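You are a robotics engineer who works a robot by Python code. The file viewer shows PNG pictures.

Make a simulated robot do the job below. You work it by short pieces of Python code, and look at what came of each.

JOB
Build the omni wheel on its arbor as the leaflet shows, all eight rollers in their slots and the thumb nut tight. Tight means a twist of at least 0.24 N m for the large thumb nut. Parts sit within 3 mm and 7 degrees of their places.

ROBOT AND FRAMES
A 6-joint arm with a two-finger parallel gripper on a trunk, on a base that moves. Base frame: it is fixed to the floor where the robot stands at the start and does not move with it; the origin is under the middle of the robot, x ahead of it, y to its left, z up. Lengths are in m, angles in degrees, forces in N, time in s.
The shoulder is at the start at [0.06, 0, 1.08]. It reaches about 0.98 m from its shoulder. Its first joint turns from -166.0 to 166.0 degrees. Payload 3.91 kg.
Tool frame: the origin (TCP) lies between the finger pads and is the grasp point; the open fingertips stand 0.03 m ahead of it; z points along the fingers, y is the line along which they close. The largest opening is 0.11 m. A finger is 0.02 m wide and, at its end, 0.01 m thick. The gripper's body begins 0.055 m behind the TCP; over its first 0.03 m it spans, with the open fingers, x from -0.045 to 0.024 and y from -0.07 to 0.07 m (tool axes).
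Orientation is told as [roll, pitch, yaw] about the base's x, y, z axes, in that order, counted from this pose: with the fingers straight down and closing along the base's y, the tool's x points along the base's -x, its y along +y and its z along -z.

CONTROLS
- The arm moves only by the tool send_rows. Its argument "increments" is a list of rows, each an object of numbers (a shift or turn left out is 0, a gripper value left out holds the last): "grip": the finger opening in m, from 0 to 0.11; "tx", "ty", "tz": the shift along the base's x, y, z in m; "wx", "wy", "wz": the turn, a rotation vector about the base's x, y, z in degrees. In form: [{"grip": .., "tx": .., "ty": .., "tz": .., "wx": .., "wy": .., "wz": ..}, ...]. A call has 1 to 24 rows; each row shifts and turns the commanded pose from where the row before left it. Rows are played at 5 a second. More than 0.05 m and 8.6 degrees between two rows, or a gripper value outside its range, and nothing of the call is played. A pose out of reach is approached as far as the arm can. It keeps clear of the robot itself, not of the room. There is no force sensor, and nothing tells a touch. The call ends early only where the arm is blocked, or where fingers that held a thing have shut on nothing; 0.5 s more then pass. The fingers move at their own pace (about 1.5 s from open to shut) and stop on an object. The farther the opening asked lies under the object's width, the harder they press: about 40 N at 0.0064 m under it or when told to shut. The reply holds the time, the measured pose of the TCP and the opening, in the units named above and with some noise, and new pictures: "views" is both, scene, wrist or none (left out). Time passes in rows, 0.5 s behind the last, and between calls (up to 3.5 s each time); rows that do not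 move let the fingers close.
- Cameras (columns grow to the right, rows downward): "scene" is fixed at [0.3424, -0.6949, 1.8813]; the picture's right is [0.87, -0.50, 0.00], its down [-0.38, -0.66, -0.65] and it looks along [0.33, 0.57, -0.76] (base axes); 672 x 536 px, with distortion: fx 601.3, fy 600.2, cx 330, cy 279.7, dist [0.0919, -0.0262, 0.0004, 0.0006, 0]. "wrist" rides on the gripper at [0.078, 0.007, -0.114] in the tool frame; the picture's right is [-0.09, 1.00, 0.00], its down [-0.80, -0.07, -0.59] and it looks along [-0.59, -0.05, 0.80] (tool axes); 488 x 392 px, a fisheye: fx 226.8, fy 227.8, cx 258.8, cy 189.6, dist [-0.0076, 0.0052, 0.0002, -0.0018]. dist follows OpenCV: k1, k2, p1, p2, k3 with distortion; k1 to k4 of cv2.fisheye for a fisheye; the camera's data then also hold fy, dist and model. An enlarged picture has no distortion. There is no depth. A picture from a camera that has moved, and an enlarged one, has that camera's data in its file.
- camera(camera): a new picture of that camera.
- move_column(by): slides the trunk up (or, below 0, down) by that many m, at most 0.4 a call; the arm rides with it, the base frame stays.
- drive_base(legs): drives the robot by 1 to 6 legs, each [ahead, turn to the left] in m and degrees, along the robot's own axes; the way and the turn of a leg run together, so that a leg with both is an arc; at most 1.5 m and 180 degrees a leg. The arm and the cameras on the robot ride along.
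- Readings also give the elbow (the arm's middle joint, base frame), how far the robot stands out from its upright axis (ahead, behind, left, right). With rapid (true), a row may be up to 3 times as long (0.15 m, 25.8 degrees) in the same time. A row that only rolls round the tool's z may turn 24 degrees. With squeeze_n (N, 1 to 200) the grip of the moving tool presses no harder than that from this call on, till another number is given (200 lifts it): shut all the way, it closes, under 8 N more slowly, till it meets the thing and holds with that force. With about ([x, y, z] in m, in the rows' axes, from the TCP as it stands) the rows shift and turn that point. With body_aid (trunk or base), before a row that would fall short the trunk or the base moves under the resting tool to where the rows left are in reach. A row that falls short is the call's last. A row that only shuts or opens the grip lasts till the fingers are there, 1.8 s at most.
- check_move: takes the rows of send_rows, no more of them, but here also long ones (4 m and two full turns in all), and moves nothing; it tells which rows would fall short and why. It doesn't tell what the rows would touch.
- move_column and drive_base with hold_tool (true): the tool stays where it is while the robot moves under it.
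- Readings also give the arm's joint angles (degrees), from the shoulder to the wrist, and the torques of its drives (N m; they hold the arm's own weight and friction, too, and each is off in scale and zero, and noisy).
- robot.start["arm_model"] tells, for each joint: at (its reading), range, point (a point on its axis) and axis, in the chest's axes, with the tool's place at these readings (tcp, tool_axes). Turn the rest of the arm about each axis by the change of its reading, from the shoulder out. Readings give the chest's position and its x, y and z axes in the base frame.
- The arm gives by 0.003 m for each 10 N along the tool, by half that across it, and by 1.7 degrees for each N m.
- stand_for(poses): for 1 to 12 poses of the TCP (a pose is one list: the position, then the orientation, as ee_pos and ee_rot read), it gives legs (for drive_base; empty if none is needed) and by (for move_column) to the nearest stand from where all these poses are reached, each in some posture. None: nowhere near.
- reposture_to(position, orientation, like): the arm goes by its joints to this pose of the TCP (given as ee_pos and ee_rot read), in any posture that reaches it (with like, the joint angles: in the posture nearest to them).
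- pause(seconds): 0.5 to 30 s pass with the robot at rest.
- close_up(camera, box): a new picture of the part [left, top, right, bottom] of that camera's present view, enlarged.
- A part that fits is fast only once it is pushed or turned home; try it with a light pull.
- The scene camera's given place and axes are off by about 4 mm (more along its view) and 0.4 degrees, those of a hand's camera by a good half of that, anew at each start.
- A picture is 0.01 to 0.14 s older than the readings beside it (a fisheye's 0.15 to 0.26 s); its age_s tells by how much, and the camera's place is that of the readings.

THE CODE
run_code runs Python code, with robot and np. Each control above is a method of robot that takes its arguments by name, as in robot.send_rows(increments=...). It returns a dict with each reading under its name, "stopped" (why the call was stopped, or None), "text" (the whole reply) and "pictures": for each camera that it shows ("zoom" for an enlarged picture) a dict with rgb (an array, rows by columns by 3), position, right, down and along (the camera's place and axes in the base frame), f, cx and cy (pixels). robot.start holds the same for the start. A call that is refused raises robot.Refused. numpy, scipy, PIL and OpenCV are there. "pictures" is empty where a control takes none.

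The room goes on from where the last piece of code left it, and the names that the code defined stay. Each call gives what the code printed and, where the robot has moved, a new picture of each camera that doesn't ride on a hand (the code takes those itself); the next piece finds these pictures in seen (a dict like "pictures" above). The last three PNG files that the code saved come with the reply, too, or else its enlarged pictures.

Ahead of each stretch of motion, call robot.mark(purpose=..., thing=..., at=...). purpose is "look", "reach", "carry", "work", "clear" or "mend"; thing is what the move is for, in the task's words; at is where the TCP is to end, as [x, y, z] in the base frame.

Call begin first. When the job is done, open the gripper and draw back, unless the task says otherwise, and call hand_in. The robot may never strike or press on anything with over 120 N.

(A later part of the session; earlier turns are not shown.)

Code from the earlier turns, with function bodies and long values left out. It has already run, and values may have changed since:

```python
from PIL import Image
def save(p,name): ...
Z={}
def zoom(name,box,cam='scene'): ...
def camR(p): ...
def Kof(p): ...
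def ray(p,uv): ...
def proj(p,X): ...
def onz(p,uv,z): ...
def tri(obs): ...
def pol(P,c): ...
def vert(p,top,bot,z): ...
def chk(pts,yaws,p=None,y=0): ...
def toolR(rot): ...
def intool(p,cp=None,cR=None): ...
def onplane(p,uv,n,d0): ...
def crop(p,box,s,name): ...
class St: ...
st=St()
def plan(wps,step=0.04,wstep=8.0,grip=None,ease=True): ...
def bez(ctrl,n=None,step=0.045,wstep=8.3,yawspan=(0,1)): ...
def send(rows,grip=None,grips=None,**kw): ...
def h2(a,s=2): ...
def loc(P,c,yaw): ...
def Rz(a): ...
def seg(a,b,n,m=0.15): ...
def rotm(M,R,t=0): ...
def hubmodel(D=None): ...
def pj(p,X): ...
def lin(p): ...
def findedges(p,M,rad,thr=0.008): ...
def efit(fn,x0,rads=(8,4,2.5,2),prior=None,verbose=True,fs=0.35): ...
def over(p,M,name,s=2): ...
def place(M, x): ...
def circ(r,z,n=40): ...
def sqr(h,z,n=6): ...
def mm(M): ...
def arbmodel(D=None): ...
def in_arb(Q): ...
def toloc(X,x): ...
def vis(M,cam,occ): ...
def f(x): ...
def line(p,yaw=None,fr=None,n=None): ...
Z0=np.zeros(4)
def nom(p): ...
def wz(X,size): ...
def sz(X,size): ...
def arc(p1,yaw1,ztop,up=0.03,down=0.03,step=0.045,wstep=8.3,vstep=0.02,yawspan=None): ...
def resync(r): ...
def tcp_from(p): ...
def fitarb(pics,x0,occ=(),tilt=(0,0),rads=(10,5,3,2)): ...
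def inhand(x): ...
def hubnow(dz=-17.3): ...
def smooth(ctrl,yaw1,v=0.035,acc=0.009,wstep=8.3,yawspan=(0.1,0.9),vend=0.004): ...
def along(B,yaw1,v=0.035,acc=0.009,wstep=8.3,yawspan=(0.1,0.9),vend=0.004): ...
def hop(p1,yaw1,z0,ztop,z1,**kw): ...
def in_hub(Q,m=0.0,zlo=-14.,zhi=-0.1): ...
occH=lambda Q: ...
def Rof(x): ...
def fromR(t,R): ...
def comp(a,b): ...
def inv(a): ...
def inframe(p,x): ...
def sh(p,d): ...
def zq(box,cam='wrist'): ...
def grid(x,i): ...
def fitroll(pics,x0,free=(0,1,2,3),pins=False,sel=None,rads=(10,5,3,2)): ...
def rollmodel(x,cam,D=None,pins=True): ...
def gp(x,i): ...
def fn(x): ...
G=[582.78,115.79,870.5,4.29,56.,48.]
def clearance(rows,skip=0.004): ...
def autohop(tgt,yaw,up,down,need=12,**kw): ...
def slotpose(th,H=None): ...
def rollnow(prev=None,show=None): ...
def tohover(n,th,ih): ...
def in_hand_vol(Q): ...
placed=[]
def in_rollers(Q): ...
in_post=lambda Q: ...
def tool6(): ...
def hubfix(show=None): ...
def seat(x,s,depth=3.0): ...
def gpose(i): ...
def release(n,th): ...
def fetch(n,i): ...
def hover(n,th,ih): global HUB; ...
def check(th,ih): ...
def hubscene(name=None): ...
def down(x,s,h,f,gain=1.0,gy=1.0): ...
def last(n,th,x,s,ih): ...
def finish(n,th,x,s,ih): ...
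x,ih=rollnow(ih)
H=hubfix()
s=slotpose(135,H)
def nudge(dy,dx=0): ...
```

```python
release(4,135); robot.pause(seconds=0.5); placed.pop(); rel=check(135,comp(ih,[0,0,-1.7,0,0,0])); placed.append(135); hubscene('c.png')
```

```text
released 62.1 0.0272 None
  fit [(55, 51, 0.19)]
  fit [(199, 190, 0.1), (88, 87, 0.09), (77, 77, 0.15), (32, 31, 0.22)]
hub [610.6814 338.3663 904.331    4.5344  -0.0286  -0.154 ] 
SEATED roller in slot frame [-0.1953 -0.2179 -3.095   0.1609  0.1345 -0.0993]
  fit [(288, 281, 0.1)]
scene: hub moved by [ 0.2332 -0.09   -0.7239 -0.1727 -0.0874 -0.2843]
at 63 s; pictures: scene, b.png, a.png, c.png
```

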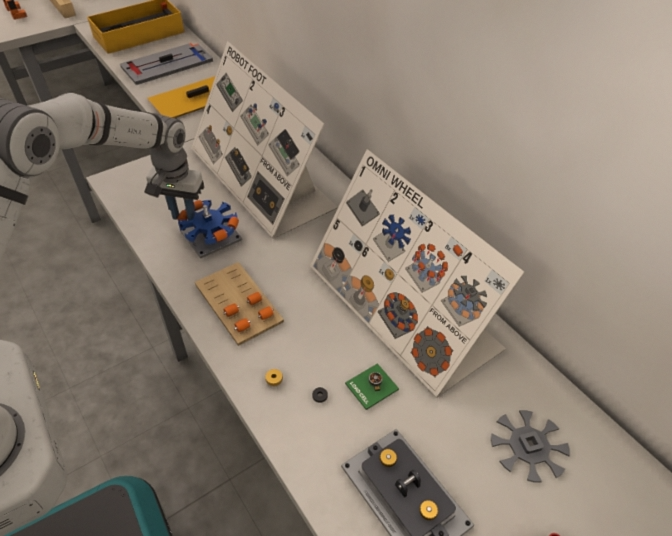

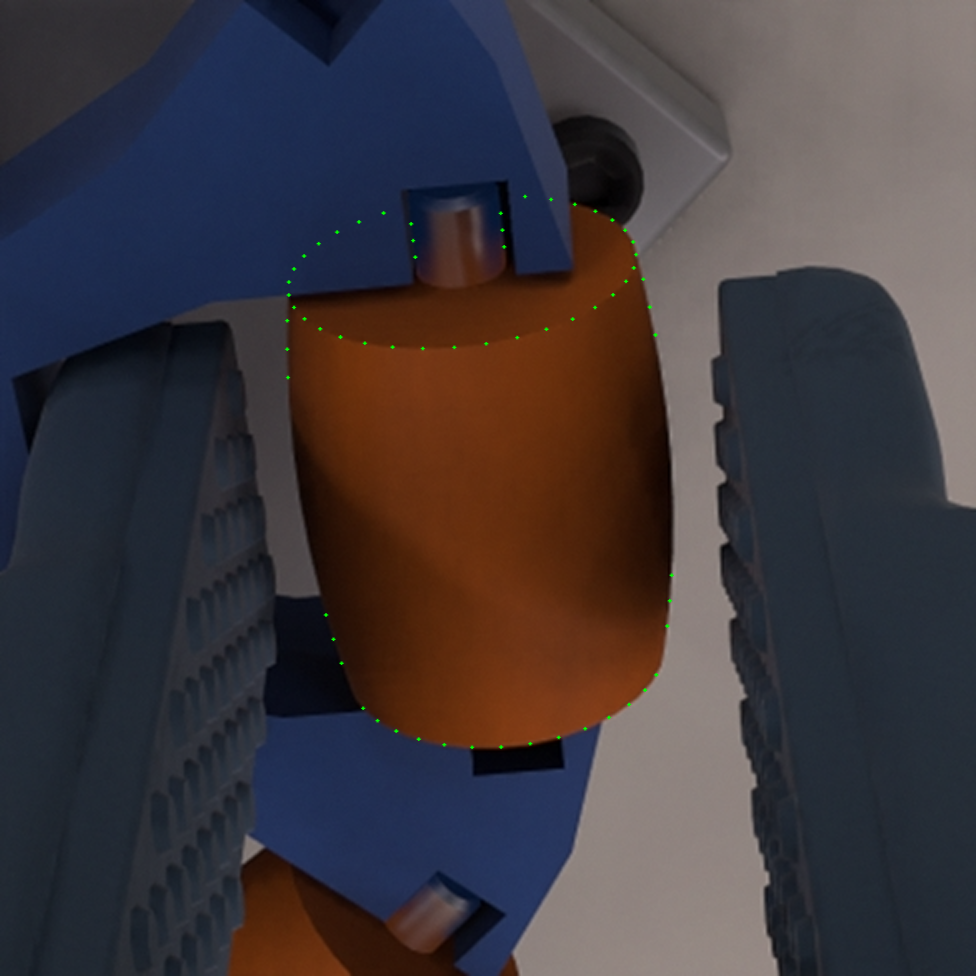

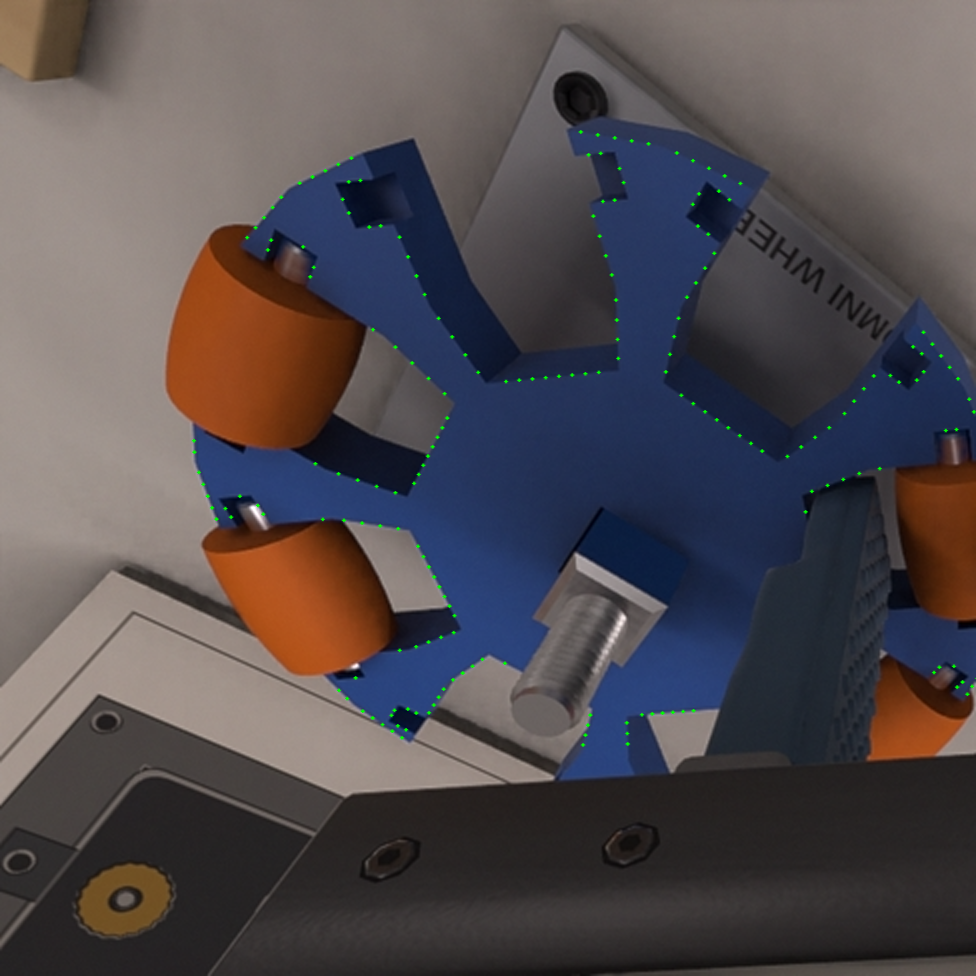

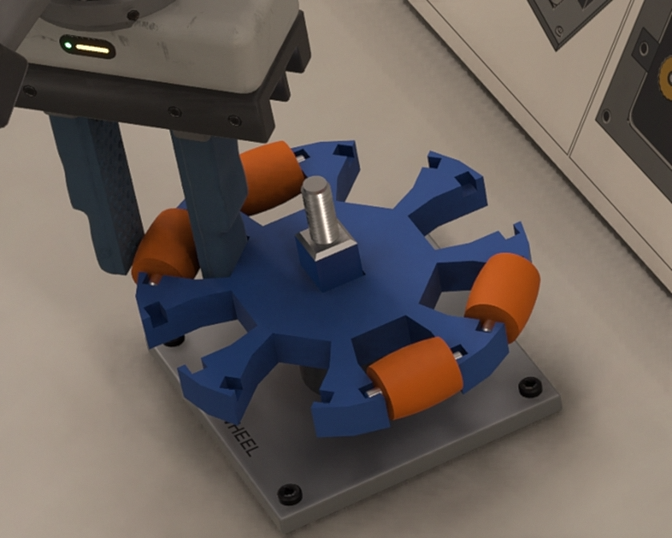

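```python
def last(n,th,x,s,ih):
    down(x,s,-1.8,[1,2.2,1.8],0.9,0)
    rel=check(th,ih); assert rel[2]<0.7 and abs(rel[1])<0.85 and abs(rel[0])<1.2 and abs(rel[5])<2
    release(n,th); robot.pause(seconds=0.5)
    placed.pop(); rel=check(th,comp(ih,[0,0,-1,0,0,0])); placed.append(th); assert rel[2]<-2.5 and abs(rel[1])<.7
def finish(n,th,x,s,ih):
    down(x,s,3.5,[1.5,3,3.5,1.7],0.75)
    x,ih=rollnow(ih); H=hubfix(); s=slotpose(th,H); rel=comp(inv(s),x); print('hub',H,'\nMID',rel); assert abs(rel[2]-3.5)<2.6 and abs(rel[5])<2 and abs(rel[4])<1.5 and abs(rel[0])<1.3
    last(n,th,x,s,ih)
G[0]-=0.7
HUB=np.array([611.0,338.0,903.7,4.2,0,0])
ih=fetch(5,2); x,s,ih,rel=hover(5,225,ih)
```

```text
t 67.1 cmd [0.556  0.0899 0.8939] 4.2 | err mm [ 0.4 -0.7 -0.8] rot [0.1, 0.1, 4.2] gap 0.0201 stop None
  fit [(61, 55, 0.11)]
in hand [ -0.904   -0.105  -23.9291   0.0831  -0.0005   0.2989]
15 0.984077414854929
t 70.2 cmd [0.5725 0.2921 0.9411] -40.88 | err mm [ 1.4 -0.1 -1.1] rot [0.0, 0.0, -40.8] gap 0.0201 stop None
  fit [(61, 57, 0.14)]
  fit [(222, 220, 0.09), (86, 82, 0.11), (76, 76, 0.09), (39, 36, 0.12)]
hub [610.8243 337.9763 905.3437   4.1796   0.172   -0.143 ] 
in hand [ -0.8065  -0.1022 -24.0188   0.0537  -0.0005   0.2725]
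roller in slot frame [ 0.2353  0.1819 12.0001 -0.0102 -0.2239  0.2683]
at 70 s; pictures: scene, b.png, a.png
```

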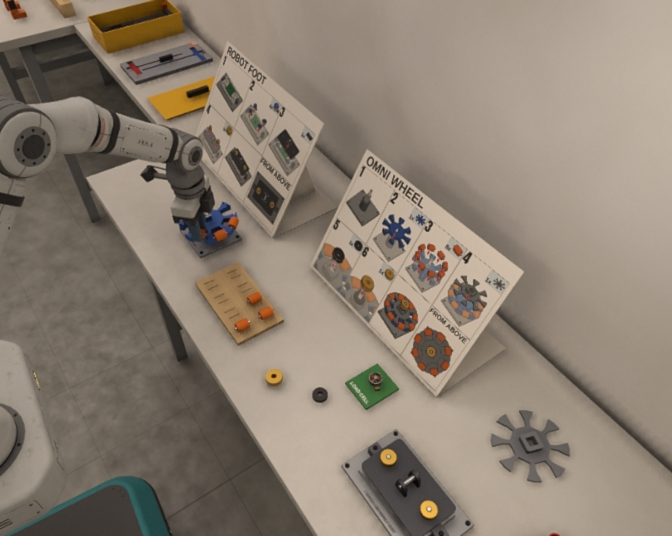

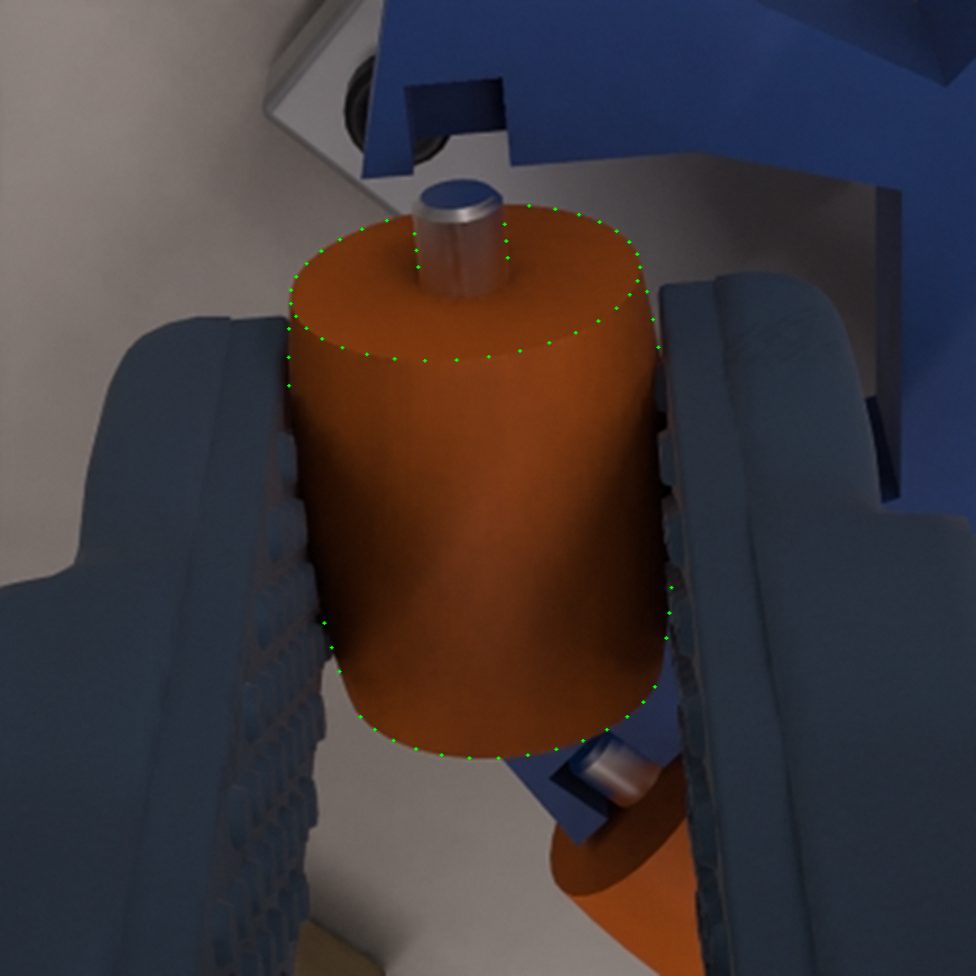

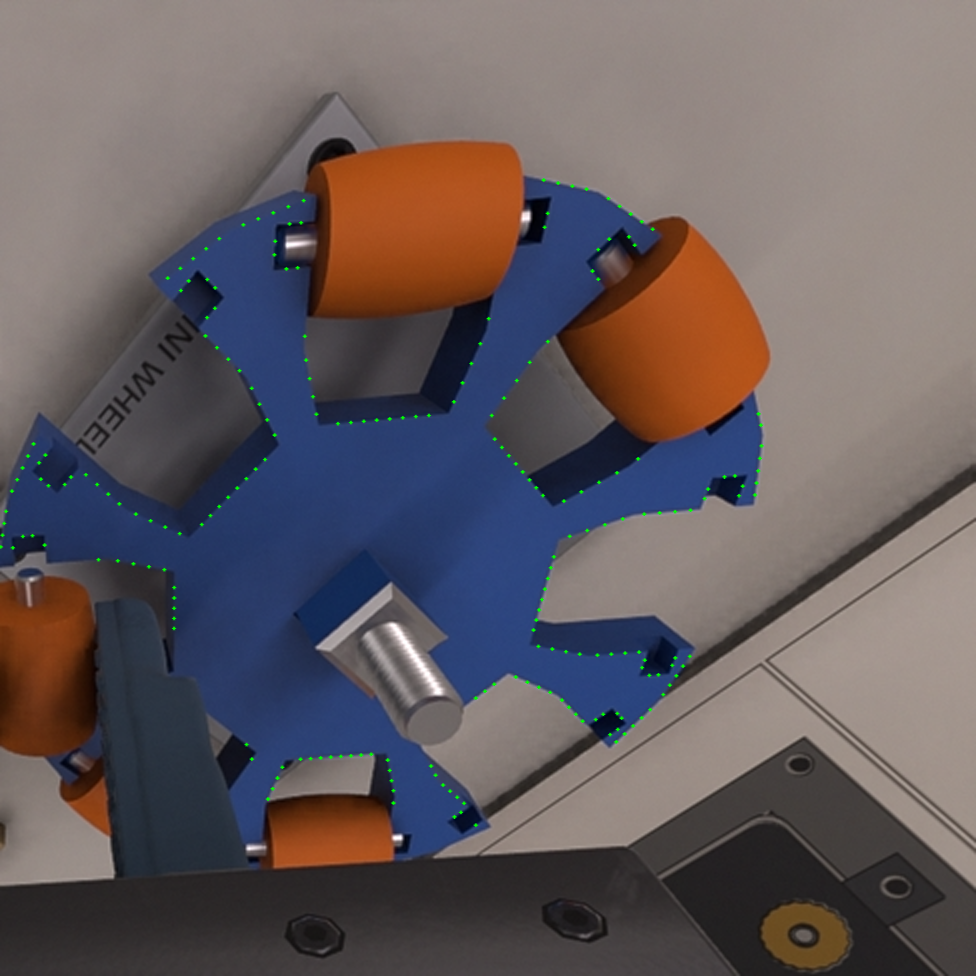

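```python
finish(5,225,x,s,ih)
HUB=np.array([611.0,338.0,904.3,4.2,0,0])
ih=fetch(6,6); x,s,ih,rel=hover(6,45,ih)
```

```text
t 71.5 cmd [0.5723 0.2921 0.9326] -40.87 | err mm [ 0.2  0.4 -0.4] rot [-0.1, 0.0, -40.8] gap 0.0201 stop None
  fit [(59, 55, 0.15)]
  fit [(209, 206, 0.09), (79, 79, 0.13), (74, 74, 0.09), (34, 33, 0.17)]
hub [610.8568 337.2086 903.8981   4.1626   0.2582  -0.1676] 
MID [-0.4539  0.627   5.0298  0.0342 -0.3052  0.1961]
t 72.6 cmd [0.5723 0.2914 0.9258] -40.87 | err mm [0.9 2.4 0. ] rot [-0.1, 0.0, -40.8] gap 0.0201 stop None
  fit [(53, 48, 0.14)]
  fit [(198, 195, 0.09), (74, 74, 0.1), (72, 72, 0.11), (41, 39, 0.09)]
hub [610.2016 336.5256 903.1208   4.3879   1.2878  -1.1392] 
SEATED roller in slot frame [-0.2265  0.9859  0.4068 -0.2005 -1.7185  0.2463]
Traceback (most recent call last):
  File "code49", line 1, in <module>
    finish(5,225,x,s,ih)
    ~~~~~~^^^^^^^^^^^^^^
  File "code48", line 9, in finish
    last(n,th,x,s,ih)
    ~~~~^^^^^^^^^^^^^
  File "code48", line 3, in last
    rel=check(th,ih); assert rel[2]<0.7 and abs(rel[1])<0.85 and abs(rel[0])<1.2 and abs(rel[5])<2
                             ^^^^^^^^^^^^^^^^^^^^^^^^^^^^^^^^^^^^^^^^^^^^^^^^^^^^^^^^^^^^^^^^^^^^^
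AssertionError
at 73 s; pictures: scene, b.png, a.png
```

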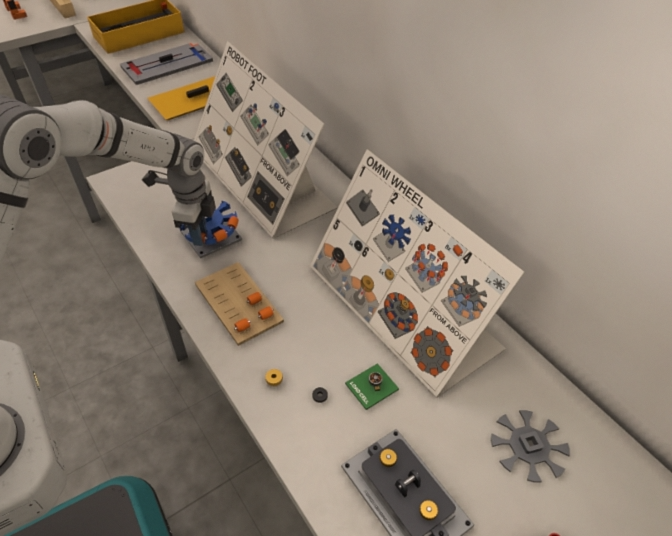

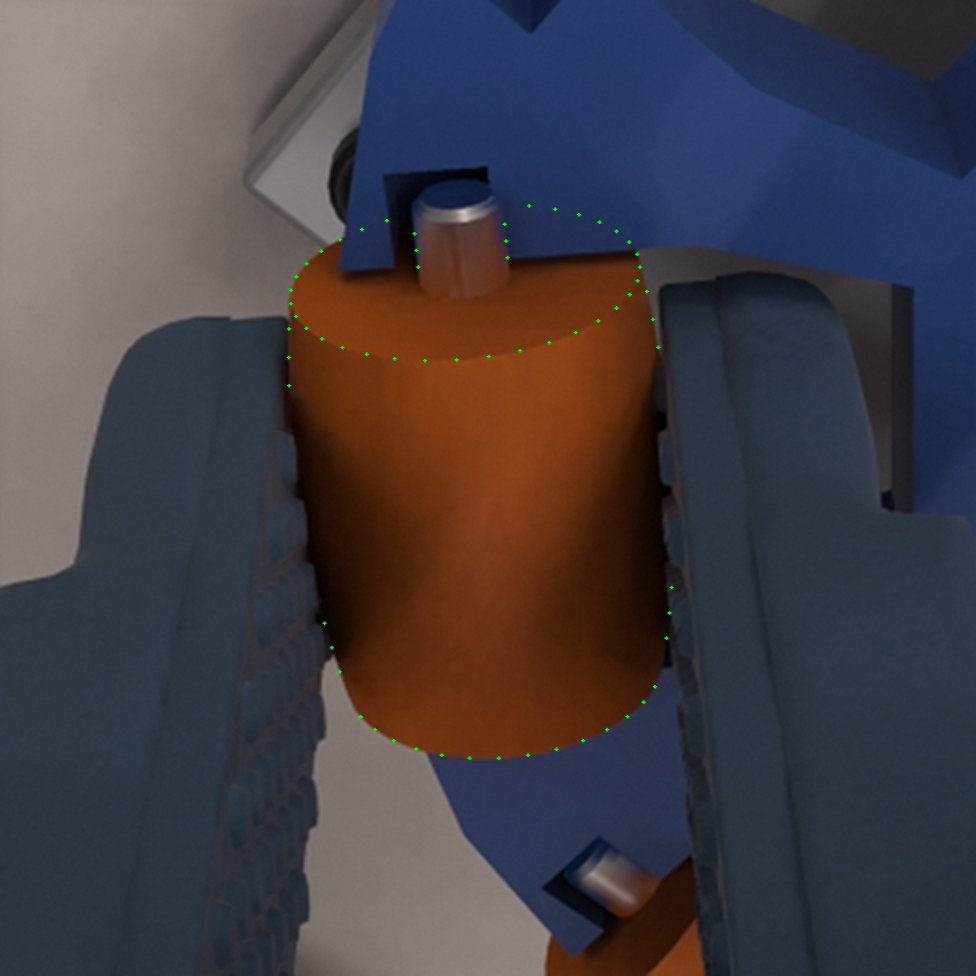

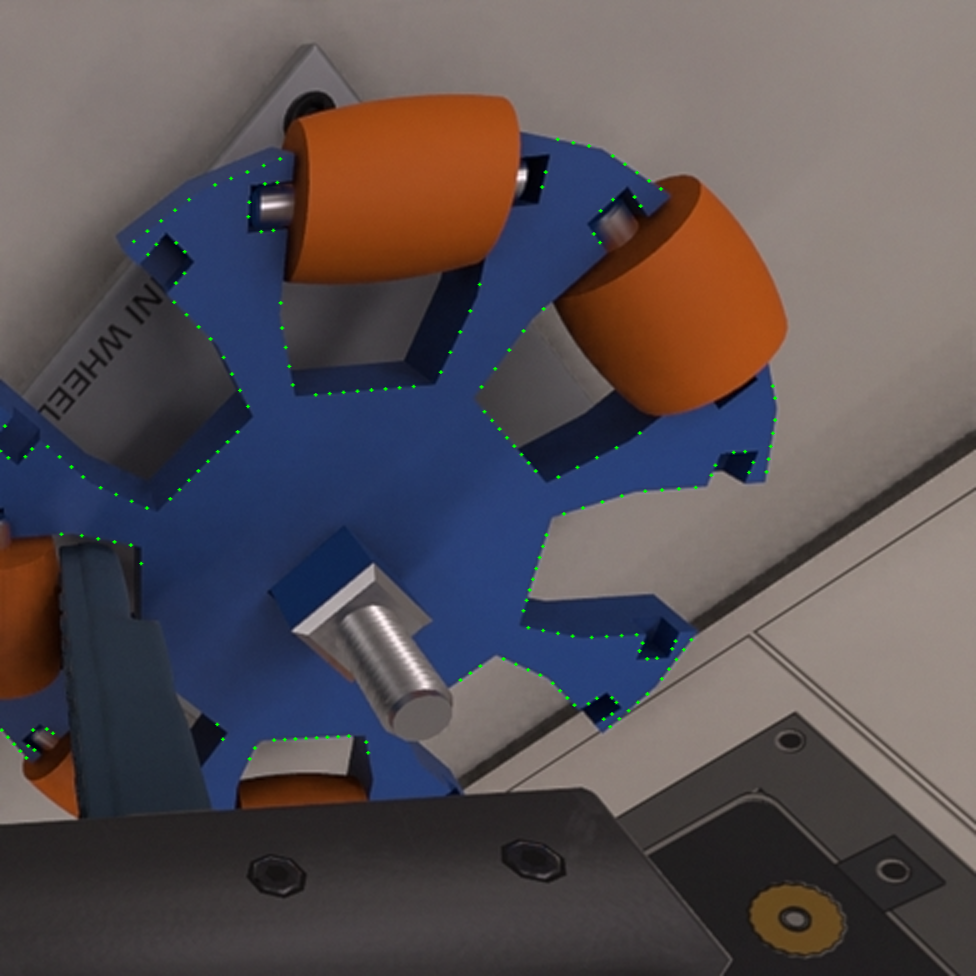

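```python
def settle(n,th,ih,rel):
    release(n,th); robot.pause(seconds=0.5)
    H=hubfix(); e=comp(inv(tool6()),comp(slotpose(th,H),[rel[0],0,-3.05,0,0,0]))
    placed.pop(); rel=check(th,e); placed.append(th); assert rel[2]<-2.5 and abs(rel[1])<.7
def last(n,th,x,s,ih):
    sg=np.sign(((s[:3]-HUB[:3])@Rz(s[3]))[1]); s=comp(s,[0,0.15*sg,0,0,0,0])
    down(x,s,-1.5,[1,2.2,1.8],1.0,0)
    rel=check(th,ih); assert rel[2]<1.0 and abs(rel[1])<1.1 and abs(rel[0])<1.2 and abs(rel[5])<2
    settle(n,th,ih,rel)
settle(5,225,ih,[-.2])
HUB=np.array([610.8,337.6,904.0,4.2,0,0])
ih=fetch(6,6); x,s,ih,rel=hover(6,45,ih)
```

```text
released 73.4 0.0273 None
  fit [(197, 194, 0.1), (76, 75, 0.11), (74, 74, 0.09), (38, 35, 0.09)]
  fit [(56, 48, 0.16)]
  fit [(197, 193, 0.1), (76, 75, 0.13), (74, 74, 0.09), (38, 35, 0.11)]
hub [610.2482 337.3217 903.2826   4.5684  -0.1931   0.0618] 
SEATED roller in slot frame [-0.4614 -0.0745 -3.2825  0.5612  0.003  -0.1367]
t 77.8 cmd [0.6118 0.0941 0.8939] 4.2 | err mm [ 1.5  0.8 -0.4] rot [0.2, 0.4, 4.5] gap 0.0202 stop None
  fit [(59, 53, 0.11)]
in hand [ -0.9795  -0.1003 -23.4322   0.0312   0.0006  -0.3306]
19 1.024715033057604
t 81.7 cmd [0.6508 0.3825 0.9409] -40.83 | err mm [-0.2  0.8 -1.6] rot [0.2, 0.0, -40.7] gap 0.0202 stop None
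  fit [(60, 54, 0.13)]
  fit [(204, 202, 0.11), (101, 101, 0.09), (78, 78, 0.1), (34, 34, 0.07)]
hub [610.576  337.3793 904.7693   4.6831   0.077   -0.0322] 
in hand [ -0.9202  -0.1068 -23.4549  -0.0151   0.0006  -0.323 ]
roller in slot frame [ 0.5876  0.3216 12.6245 -0.529  -0.0819 -0.3483]
at 82 s; pictures: scene, b.png, a.png
```

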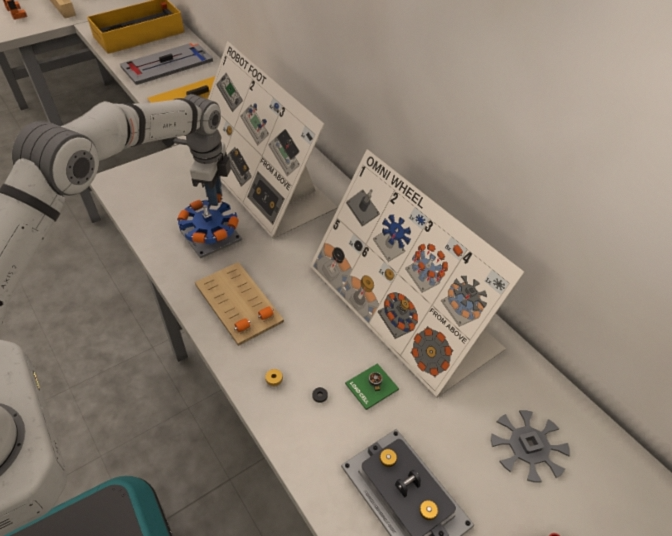

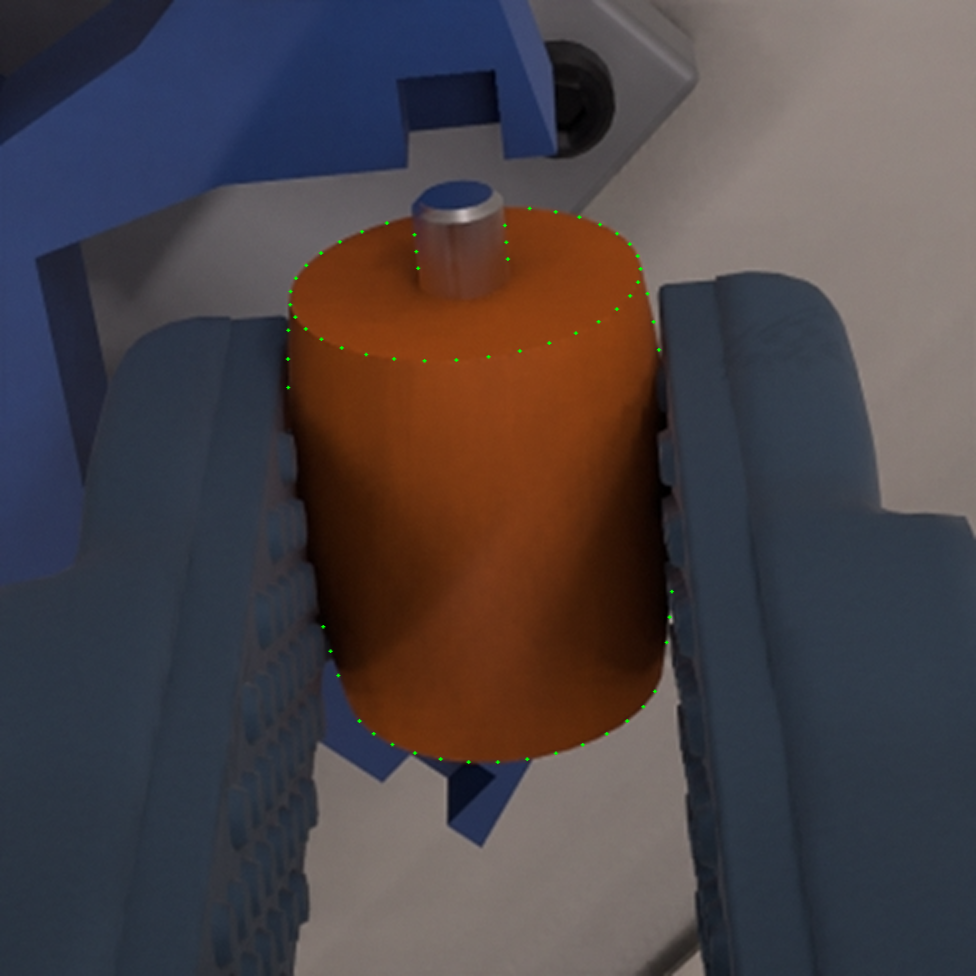

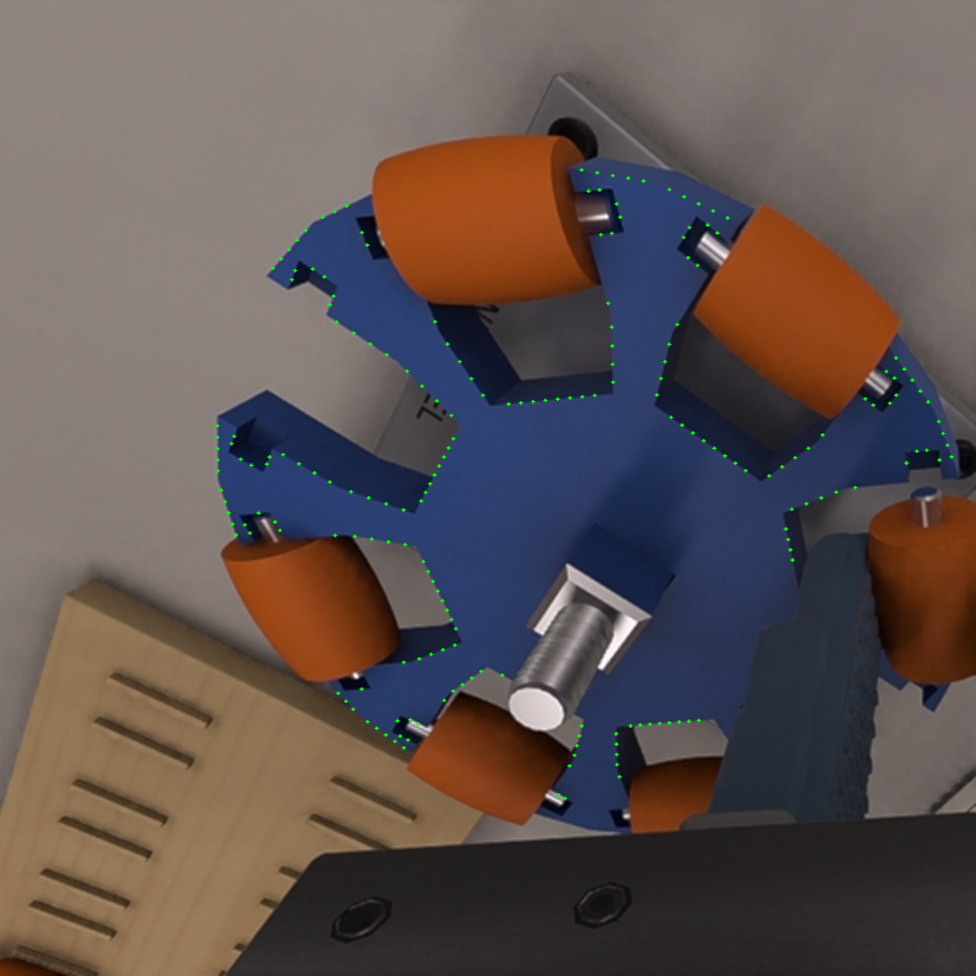

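```python
finish(6,45,x,s,ih)
HUB=np.array([610.8,337.6,904.2,4.5,0,0]); print(slotpose(180),slotpose(0))
G[0]-=0.5
ih=fetch(7,3); x,s,ih,rel=hover(7,180,ih)
```

```text
t 83.0 cmd [0.6503 0.3826 0.9318] -40.3 | err mm [0.3 0.2 0.3] rot [0.2, 0.0, -40.2] gap 0.0202 stop None
  fit [(57, 52, 0.13)]
  fit [(197, 194, 0.1), (93, 92, 0.09), (71, 71, 0.11), (30, 30, 0.1)]
hub [610.1144 337.5667 903.5714   4.7002   0.0954  -0.0399] 
MID [ 0.6552  0.2278  4.6545 -0.0317 -0.098  -0.4202]
t 84.1 cmd [0.6498 0.3829 0.9257] -40.3 | err mm [ 1.1  1.2 -2.1] rot [0.2, 0.0, -40.2] gap 0.0202 stop None
  fit [(54, 48, 0.2)]
  fit [(192, 188, 0.14), (91, 90, 0.11), (67, 67, 0.13), (34, 34, 0.1)]
hub [610.4817 337.9477 903.286    4.7125   0.0507  -0.0106] 
SEATED roller in slot frame [-0.0915 -0.375  -1.0516 -0.0512 -0.045  -0.3511]
released 84.9 0.0271 None
  fit [(191, 188, 0.12), (93, 93, 0.1), (64, 64, 0.13), (35, 35, 0.13)]
  fit [(53, 52, 0.14)]
  fit [(192, 190, 0.11), (93, 93, 0.11), (64, 64, 0.14), (35, 35, 0.11)]
hub [610.0931 337.7462 904.0502   4.7075   0.0733  -0.036 ] 
SEATED roller in slot frame [ 0.1466 -0.0193 -3.0091  0.0078 -0.0029 -0.022 ]
[550.985  332.8925 904.2    -85.5      0.       0.    ] [670.615  342.3075 904.2    -85.5      0.       0.    ]
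t 90.3 cmd [0.559  0.042  0.8939] 4.2 | err mm [ 1.6  0.1 -0.1] rot [0.3, -0.2, 3.9] gap 0.0204 stop None
  fit [(59, 52, 0.12)]
in hand [ -0.9893  -0.1216 -22.4214  -0.7944   0.0005  -0.2967]
19 0.9985172617415868
t 94.2 cmd [0.5512 0.3319 0.9401] -84.71 | err mm [0.4 1.8 0.5] rot [0.1, -0.1, -84.6] gap 0.0204 stop None
  fit [(60, 56, 0.18)]
  fit [(197, 194, 0.09), (76, 72, 0.16), (74, 74, 0.13), (31, 27, 0.14)]
hub [610.1028 336.7873 902.7028   4.6382   0.1273  -0.1879] 
in hand [ -0.9325  -0.1099 -22.4478  -0.6828   0.0001  -0.3243]
roller in slot frame [-0.8713  0.8252 15.1733 -0.0255 -0.1938 -0.4361]
at 94 s; pictures: scene, b.png, a.png
```

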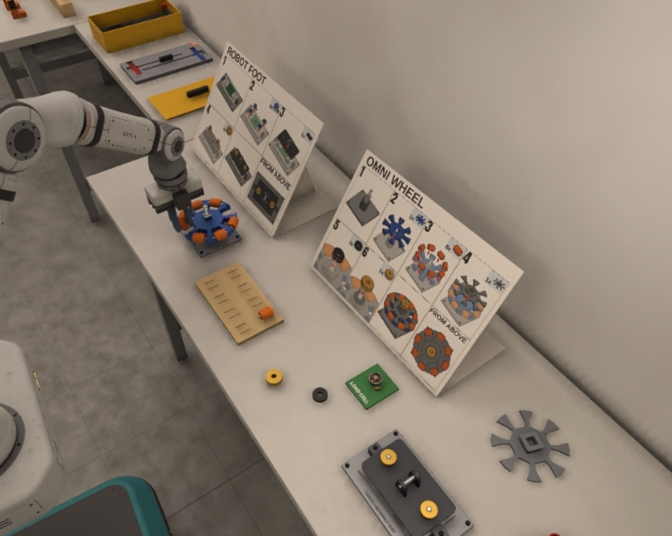

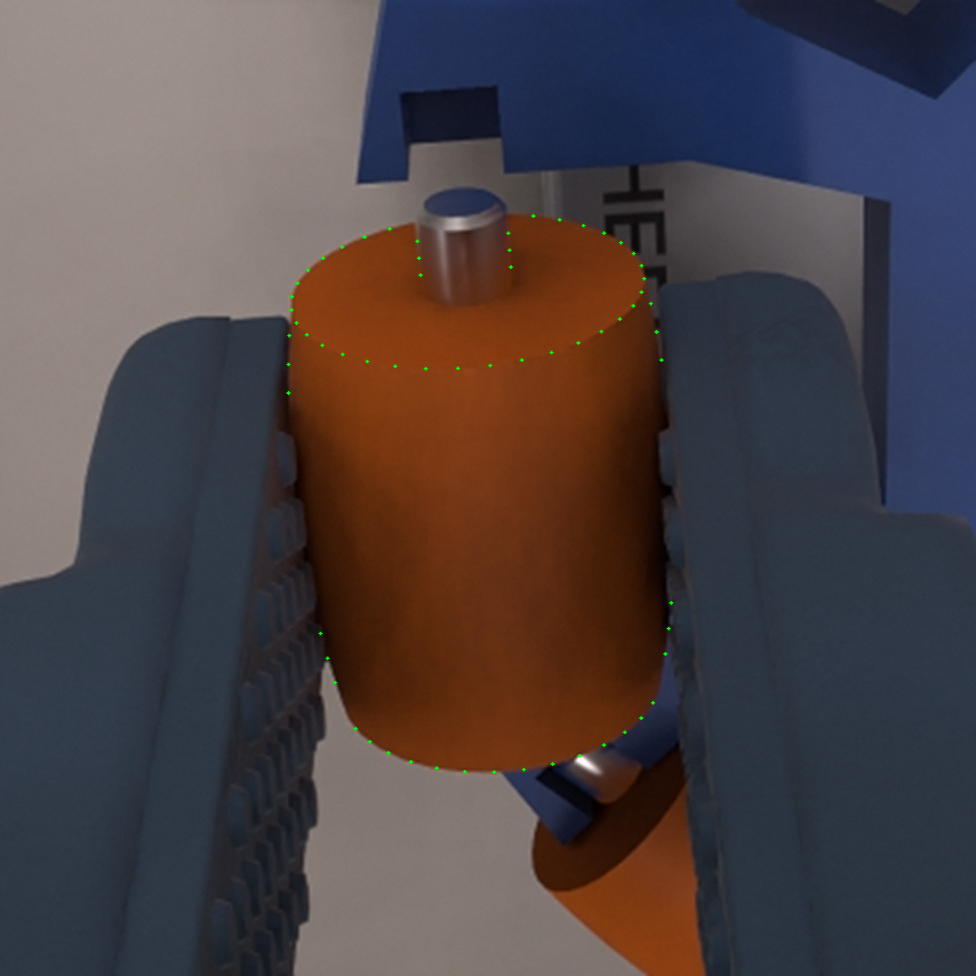

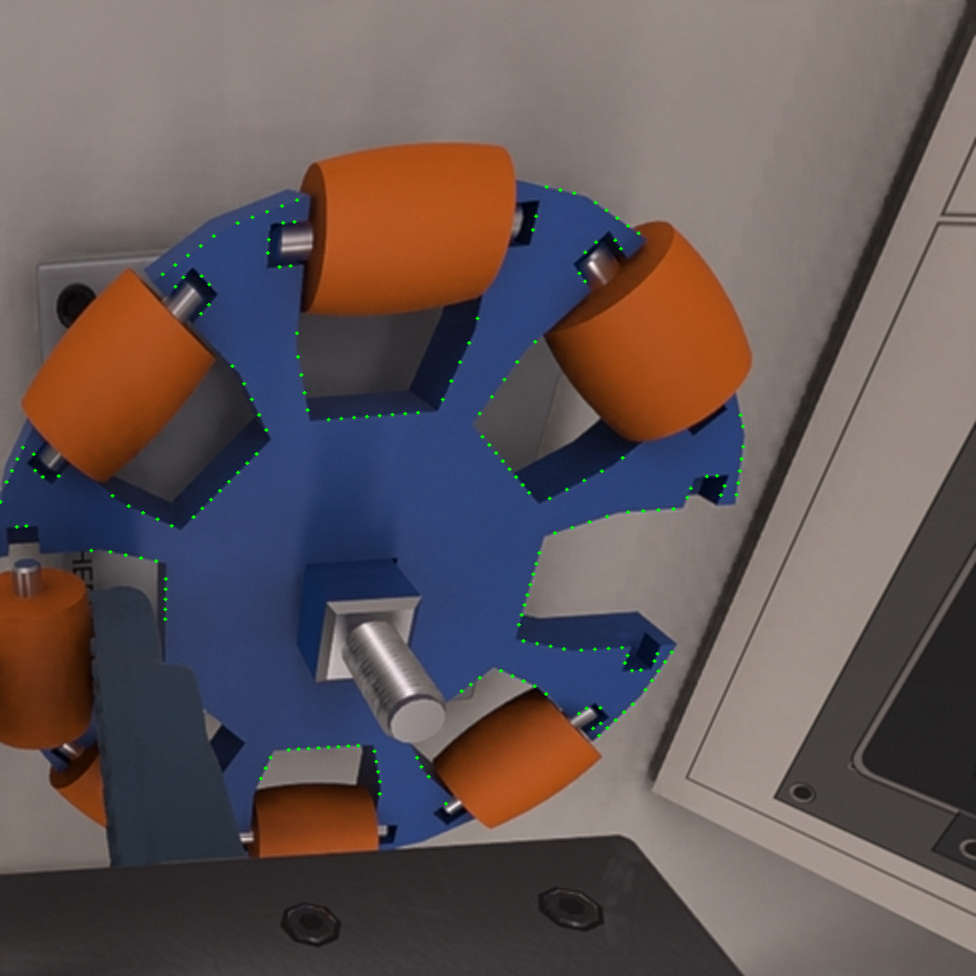

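```python
finish(7,180,x,s,ih)
HUB=np.array([610.3,337.3,903.7,4.6,0,0])
ih=fetch(8,7)
nz8=[wz([.563,-.097,.86],50),wz([.623,-.174,.857],40)]
x,s,ih,rel=hover(8,0,ih)
```

```text
t 95.5 cmd [0.5507 0.3312 0.9284] -84.68 | err mm [ 1.3  1.7 -0.2] rot [0.1, -0.2, -84.6] gap 0.0204 stop None
  fit [(56, 51, 0.17)]
  fit [(192, 191, 0.09), (71, 69, 0.13), (75, 75, 0.08), (28, 28, 0.23)]
hub [610.017  337.4906 902.976    4.613    0.1498  -0.1739] 
MID [ 0.5449  0.2299  3.1769  0.0284 -0.1812 -0.5438]
t 96.6 cmd [0.5503 0.3318 0.9238] -84.68 | err mm [1.6 1.4 0.3] rot [0.1, -0.1, -84.6] gap 0.0204 stop None
  fit [(54, 46, 0.19)]
  fit [(189, 185, 0.11), (67, 66, 0.07), (75, 75, 0.09), (29, 27, 0.14)]
hub [610.1675 337.4582 902.8226   4.6178   0.1416  -0.1779] 
SEATED roller in slot frame [-0.1103 -0.2825 -1.2425  0.011  -0.1846 -0.4689]
released 97.4 0.0271 None
  fit [(186, 184, 0.1), (65, 64, 0.1), (75, 75, 0.09), (28, 27, 0.07)]
  fit [(52, 43, 0.16)]
  fit [(186, 184, 0.09), (65, 64, 0.09), (75, 75, 0.09), (28, 27, 0.06)]
hub [609.9352 337.409  903.2121   4.6229   0.15    -0.1825] 
SEATED roller in slot frame [-0.0654 -0.2043 -3.077   0.6845  0.0014 -0.0925]
t 102.7 cmd [0.6149 0.0462 0.8939] 4.2 | err mm [-0.5  1.1  0.8] rot [0.1, 0.1, 4.2] gap 0.02 stop None
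  fit [(59, 55, 0.09)]
in hand [  0.8986  -0.0939 -23.5482   0.2024   0.0001  -0.0583]
19 0.9986232778367319
t 106.6 cmd [0.6701 0.343  0.9407] -85.6 | err mm [0.7 1.2 0.7] rot [-0.1, 0.1, -85.5] gap 0.02 stop None
  fit [(60, 54, 0.15)]
  fit [(183, 181, 0.11), (80, 80, 0.09), (76, 73, 0.18), (29, 29, 0.17)]
hub [610.5139 337.1106 903.0572   4.8323  -0.1216  -0.3682] 
in hand [  0.9862  -0.1034 -23.597    0.1811   0.0002  -0.0839]
roller in slot frame [ 0.1607 -0.1213 13.7212 -0.2531 -0.3571  0.0682]
at 107 s; pictures: scene, b.png, a.png
```

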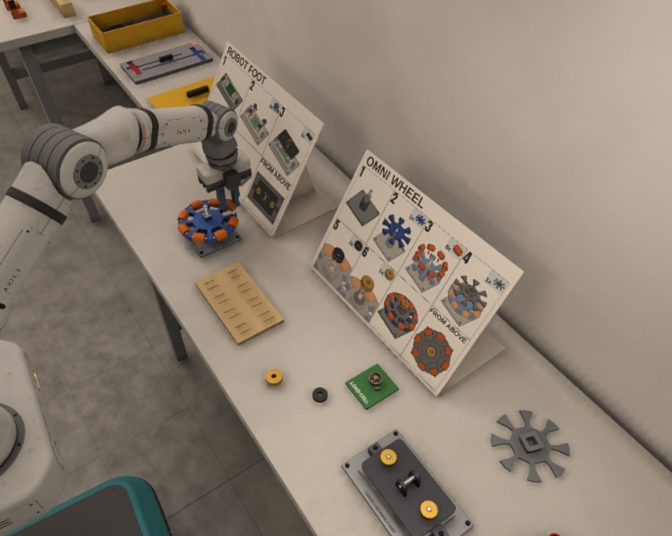

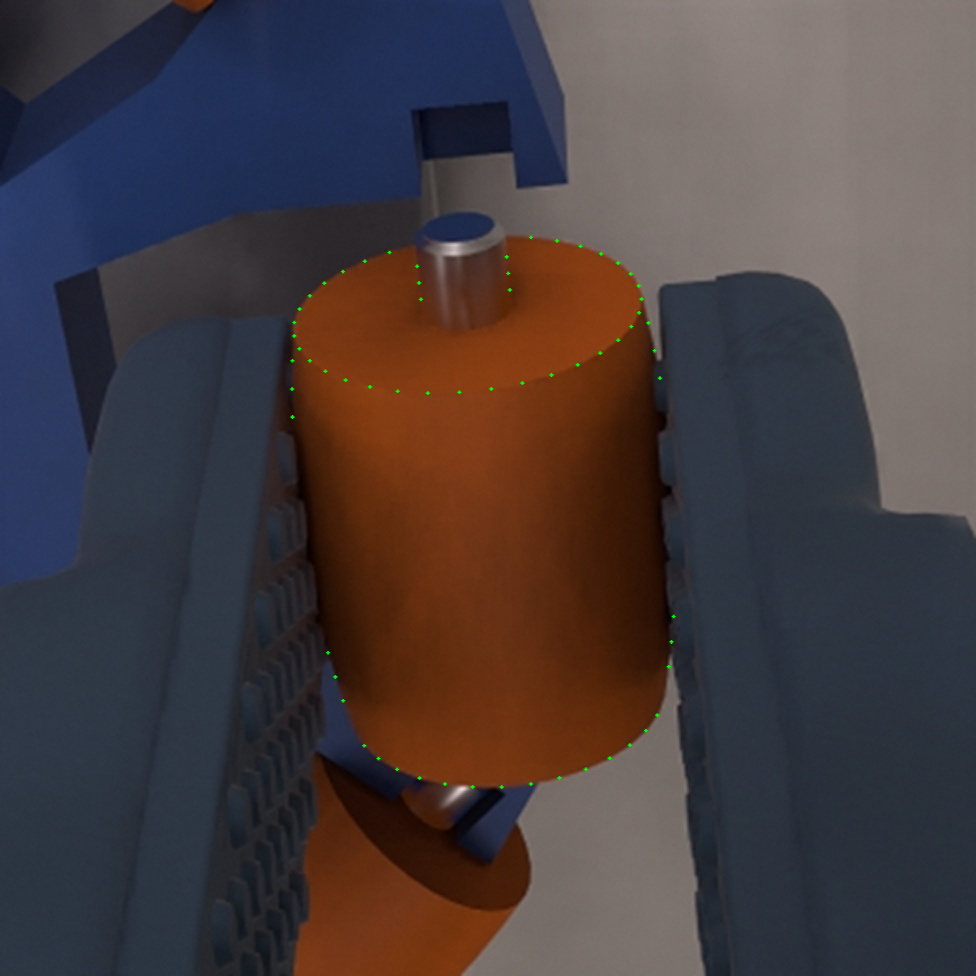

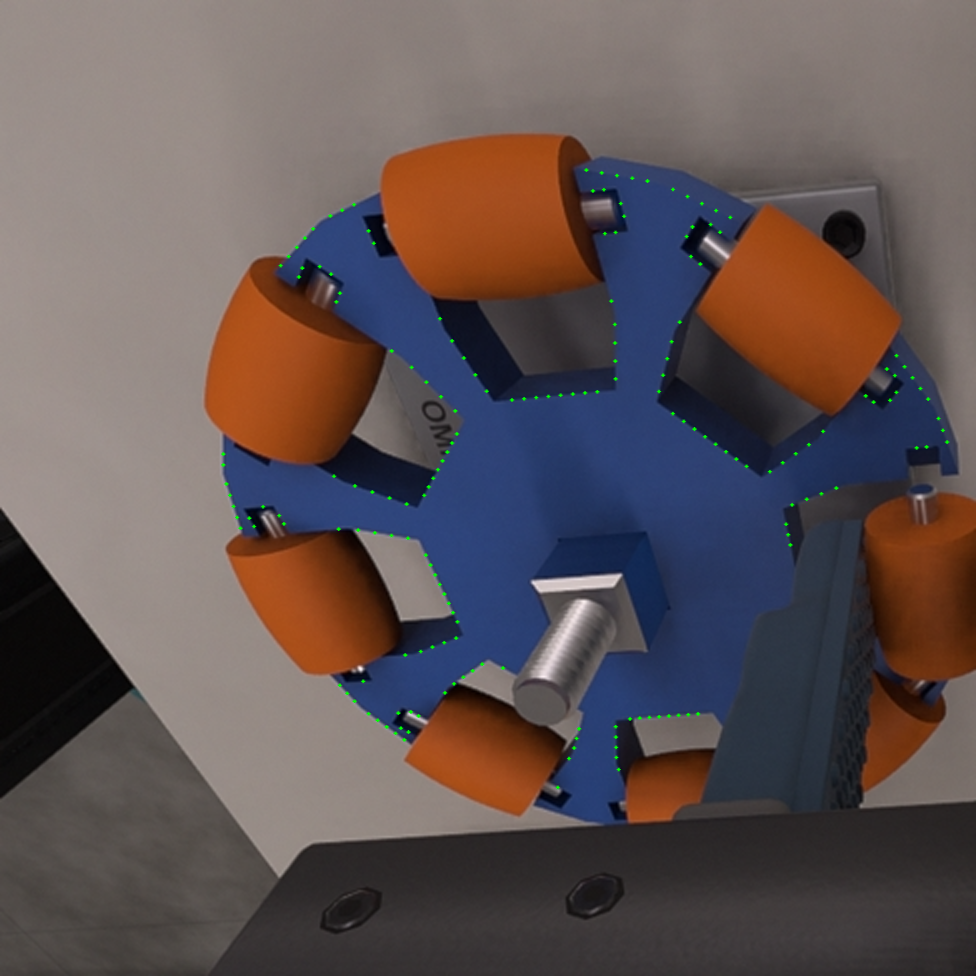

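```python
finish(8,0,x,s,ih)
print(st.r['text'])
zc=zq([480,405,582,487],'scene'); crop(zc,(0,0,672,538),2,'a.png')
zb=zq([0,290,310,536],'scene'); save(zb,'b.png'); Z['body']=zb
p=robot.camera(camera='wrist')['pictures']['wrist']; W8=p; Image.fromarray(p['rgb']).resize((976,784),Image.LANCZOS).save('w.png')
```

```text
t 108.3 cmd [0.6703 0.3431 0.9305] -85.35 | err mm [0.5 2.  0.3] rot [-0.1, 0.1, -85.5] gap 0.02 stop None
  fit [(55, 49, 0.13)]
  fit [(179, 177, 0.1), (77, 77, 0.09), (67, 67, 0.11), (23, 23, 0.16)]
hub [611.0477 337.1008 903.4018   5.0331  -0.1033  -0.3214] 
MID [ 0.2072 -0.5598  3.1908 -0.1976 -0.3116  0.0321]
t 109.4 cmd [0.671  0.3434 0.9258] -85.35 | err mm [0.  0.9 0.2] rot [-0.1, 0.1, -85.5] gap 0.02 stop None
  fit [(55, 48, 0.15)]
  fit [(173, 169, 0.1), (76, 75, 0.07), (66, 66, 0.13), (26, 25, 0.26)]
hub [610.7061 337.1324 902.6449   4.8429  -0.0681  -0.1585] 
SEATED roller in slot frame [-0.1279  0.4767 -0.6001 -0.066  -0.1523 -0.1063]
released 110.4 0.0273 None
  fit [(173, 168, 0.1), (76, 76, 0.09), (65, 65, 0.14), (23, 22, 0.26)]
  fit [(53, 50, 0.14)]
  fit [(172, 168, 0.11), (76, 76, 0.08), (65, 65, 0.14), (23, 22, 0.28)]
hub [609.5122 336.6401 903.7329   4.8568   0.2401   0.0605] 
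SEATED roller in slot frame [-0.449  -0.0102 -3.1135 -0.1056  0.0035 -0.182 ]
t: 110.4
ee_pos: [0.6711, 0.3456, 0.9255]
ee_rot: [0.3, -0.1, -85.5]
finger_gap: 0.0273
joint angles: [-29.5, 56.8, 0.0, 60.7, -0.3, 62.4, 115.2]
joint torques: [-0.58, -28.5, -0.39, -8.37, -0.11, -0.04, 0.06]
elbow: [0.3686, 0.1746, 1.2673]
joints allow a turn about the tool's z of: [50.0, -280.0]
trunk travel left (down, up): [-0.505, 0.105]
robot x, y, heading: [-0.0044, 0.0014, -0.0]
stands out: [0.729, 0.26, 0.448, 0.263]
chest position: [0.0007, -0.0006, 1.0785]
chest axes: [[1.0, 0.0, -0.0003], [0.0, 1.0, -0.0001], [0.0003, 0.0001, 1.0]]
at 111 s; pictures: scene, a.png, b.png, w.png
```

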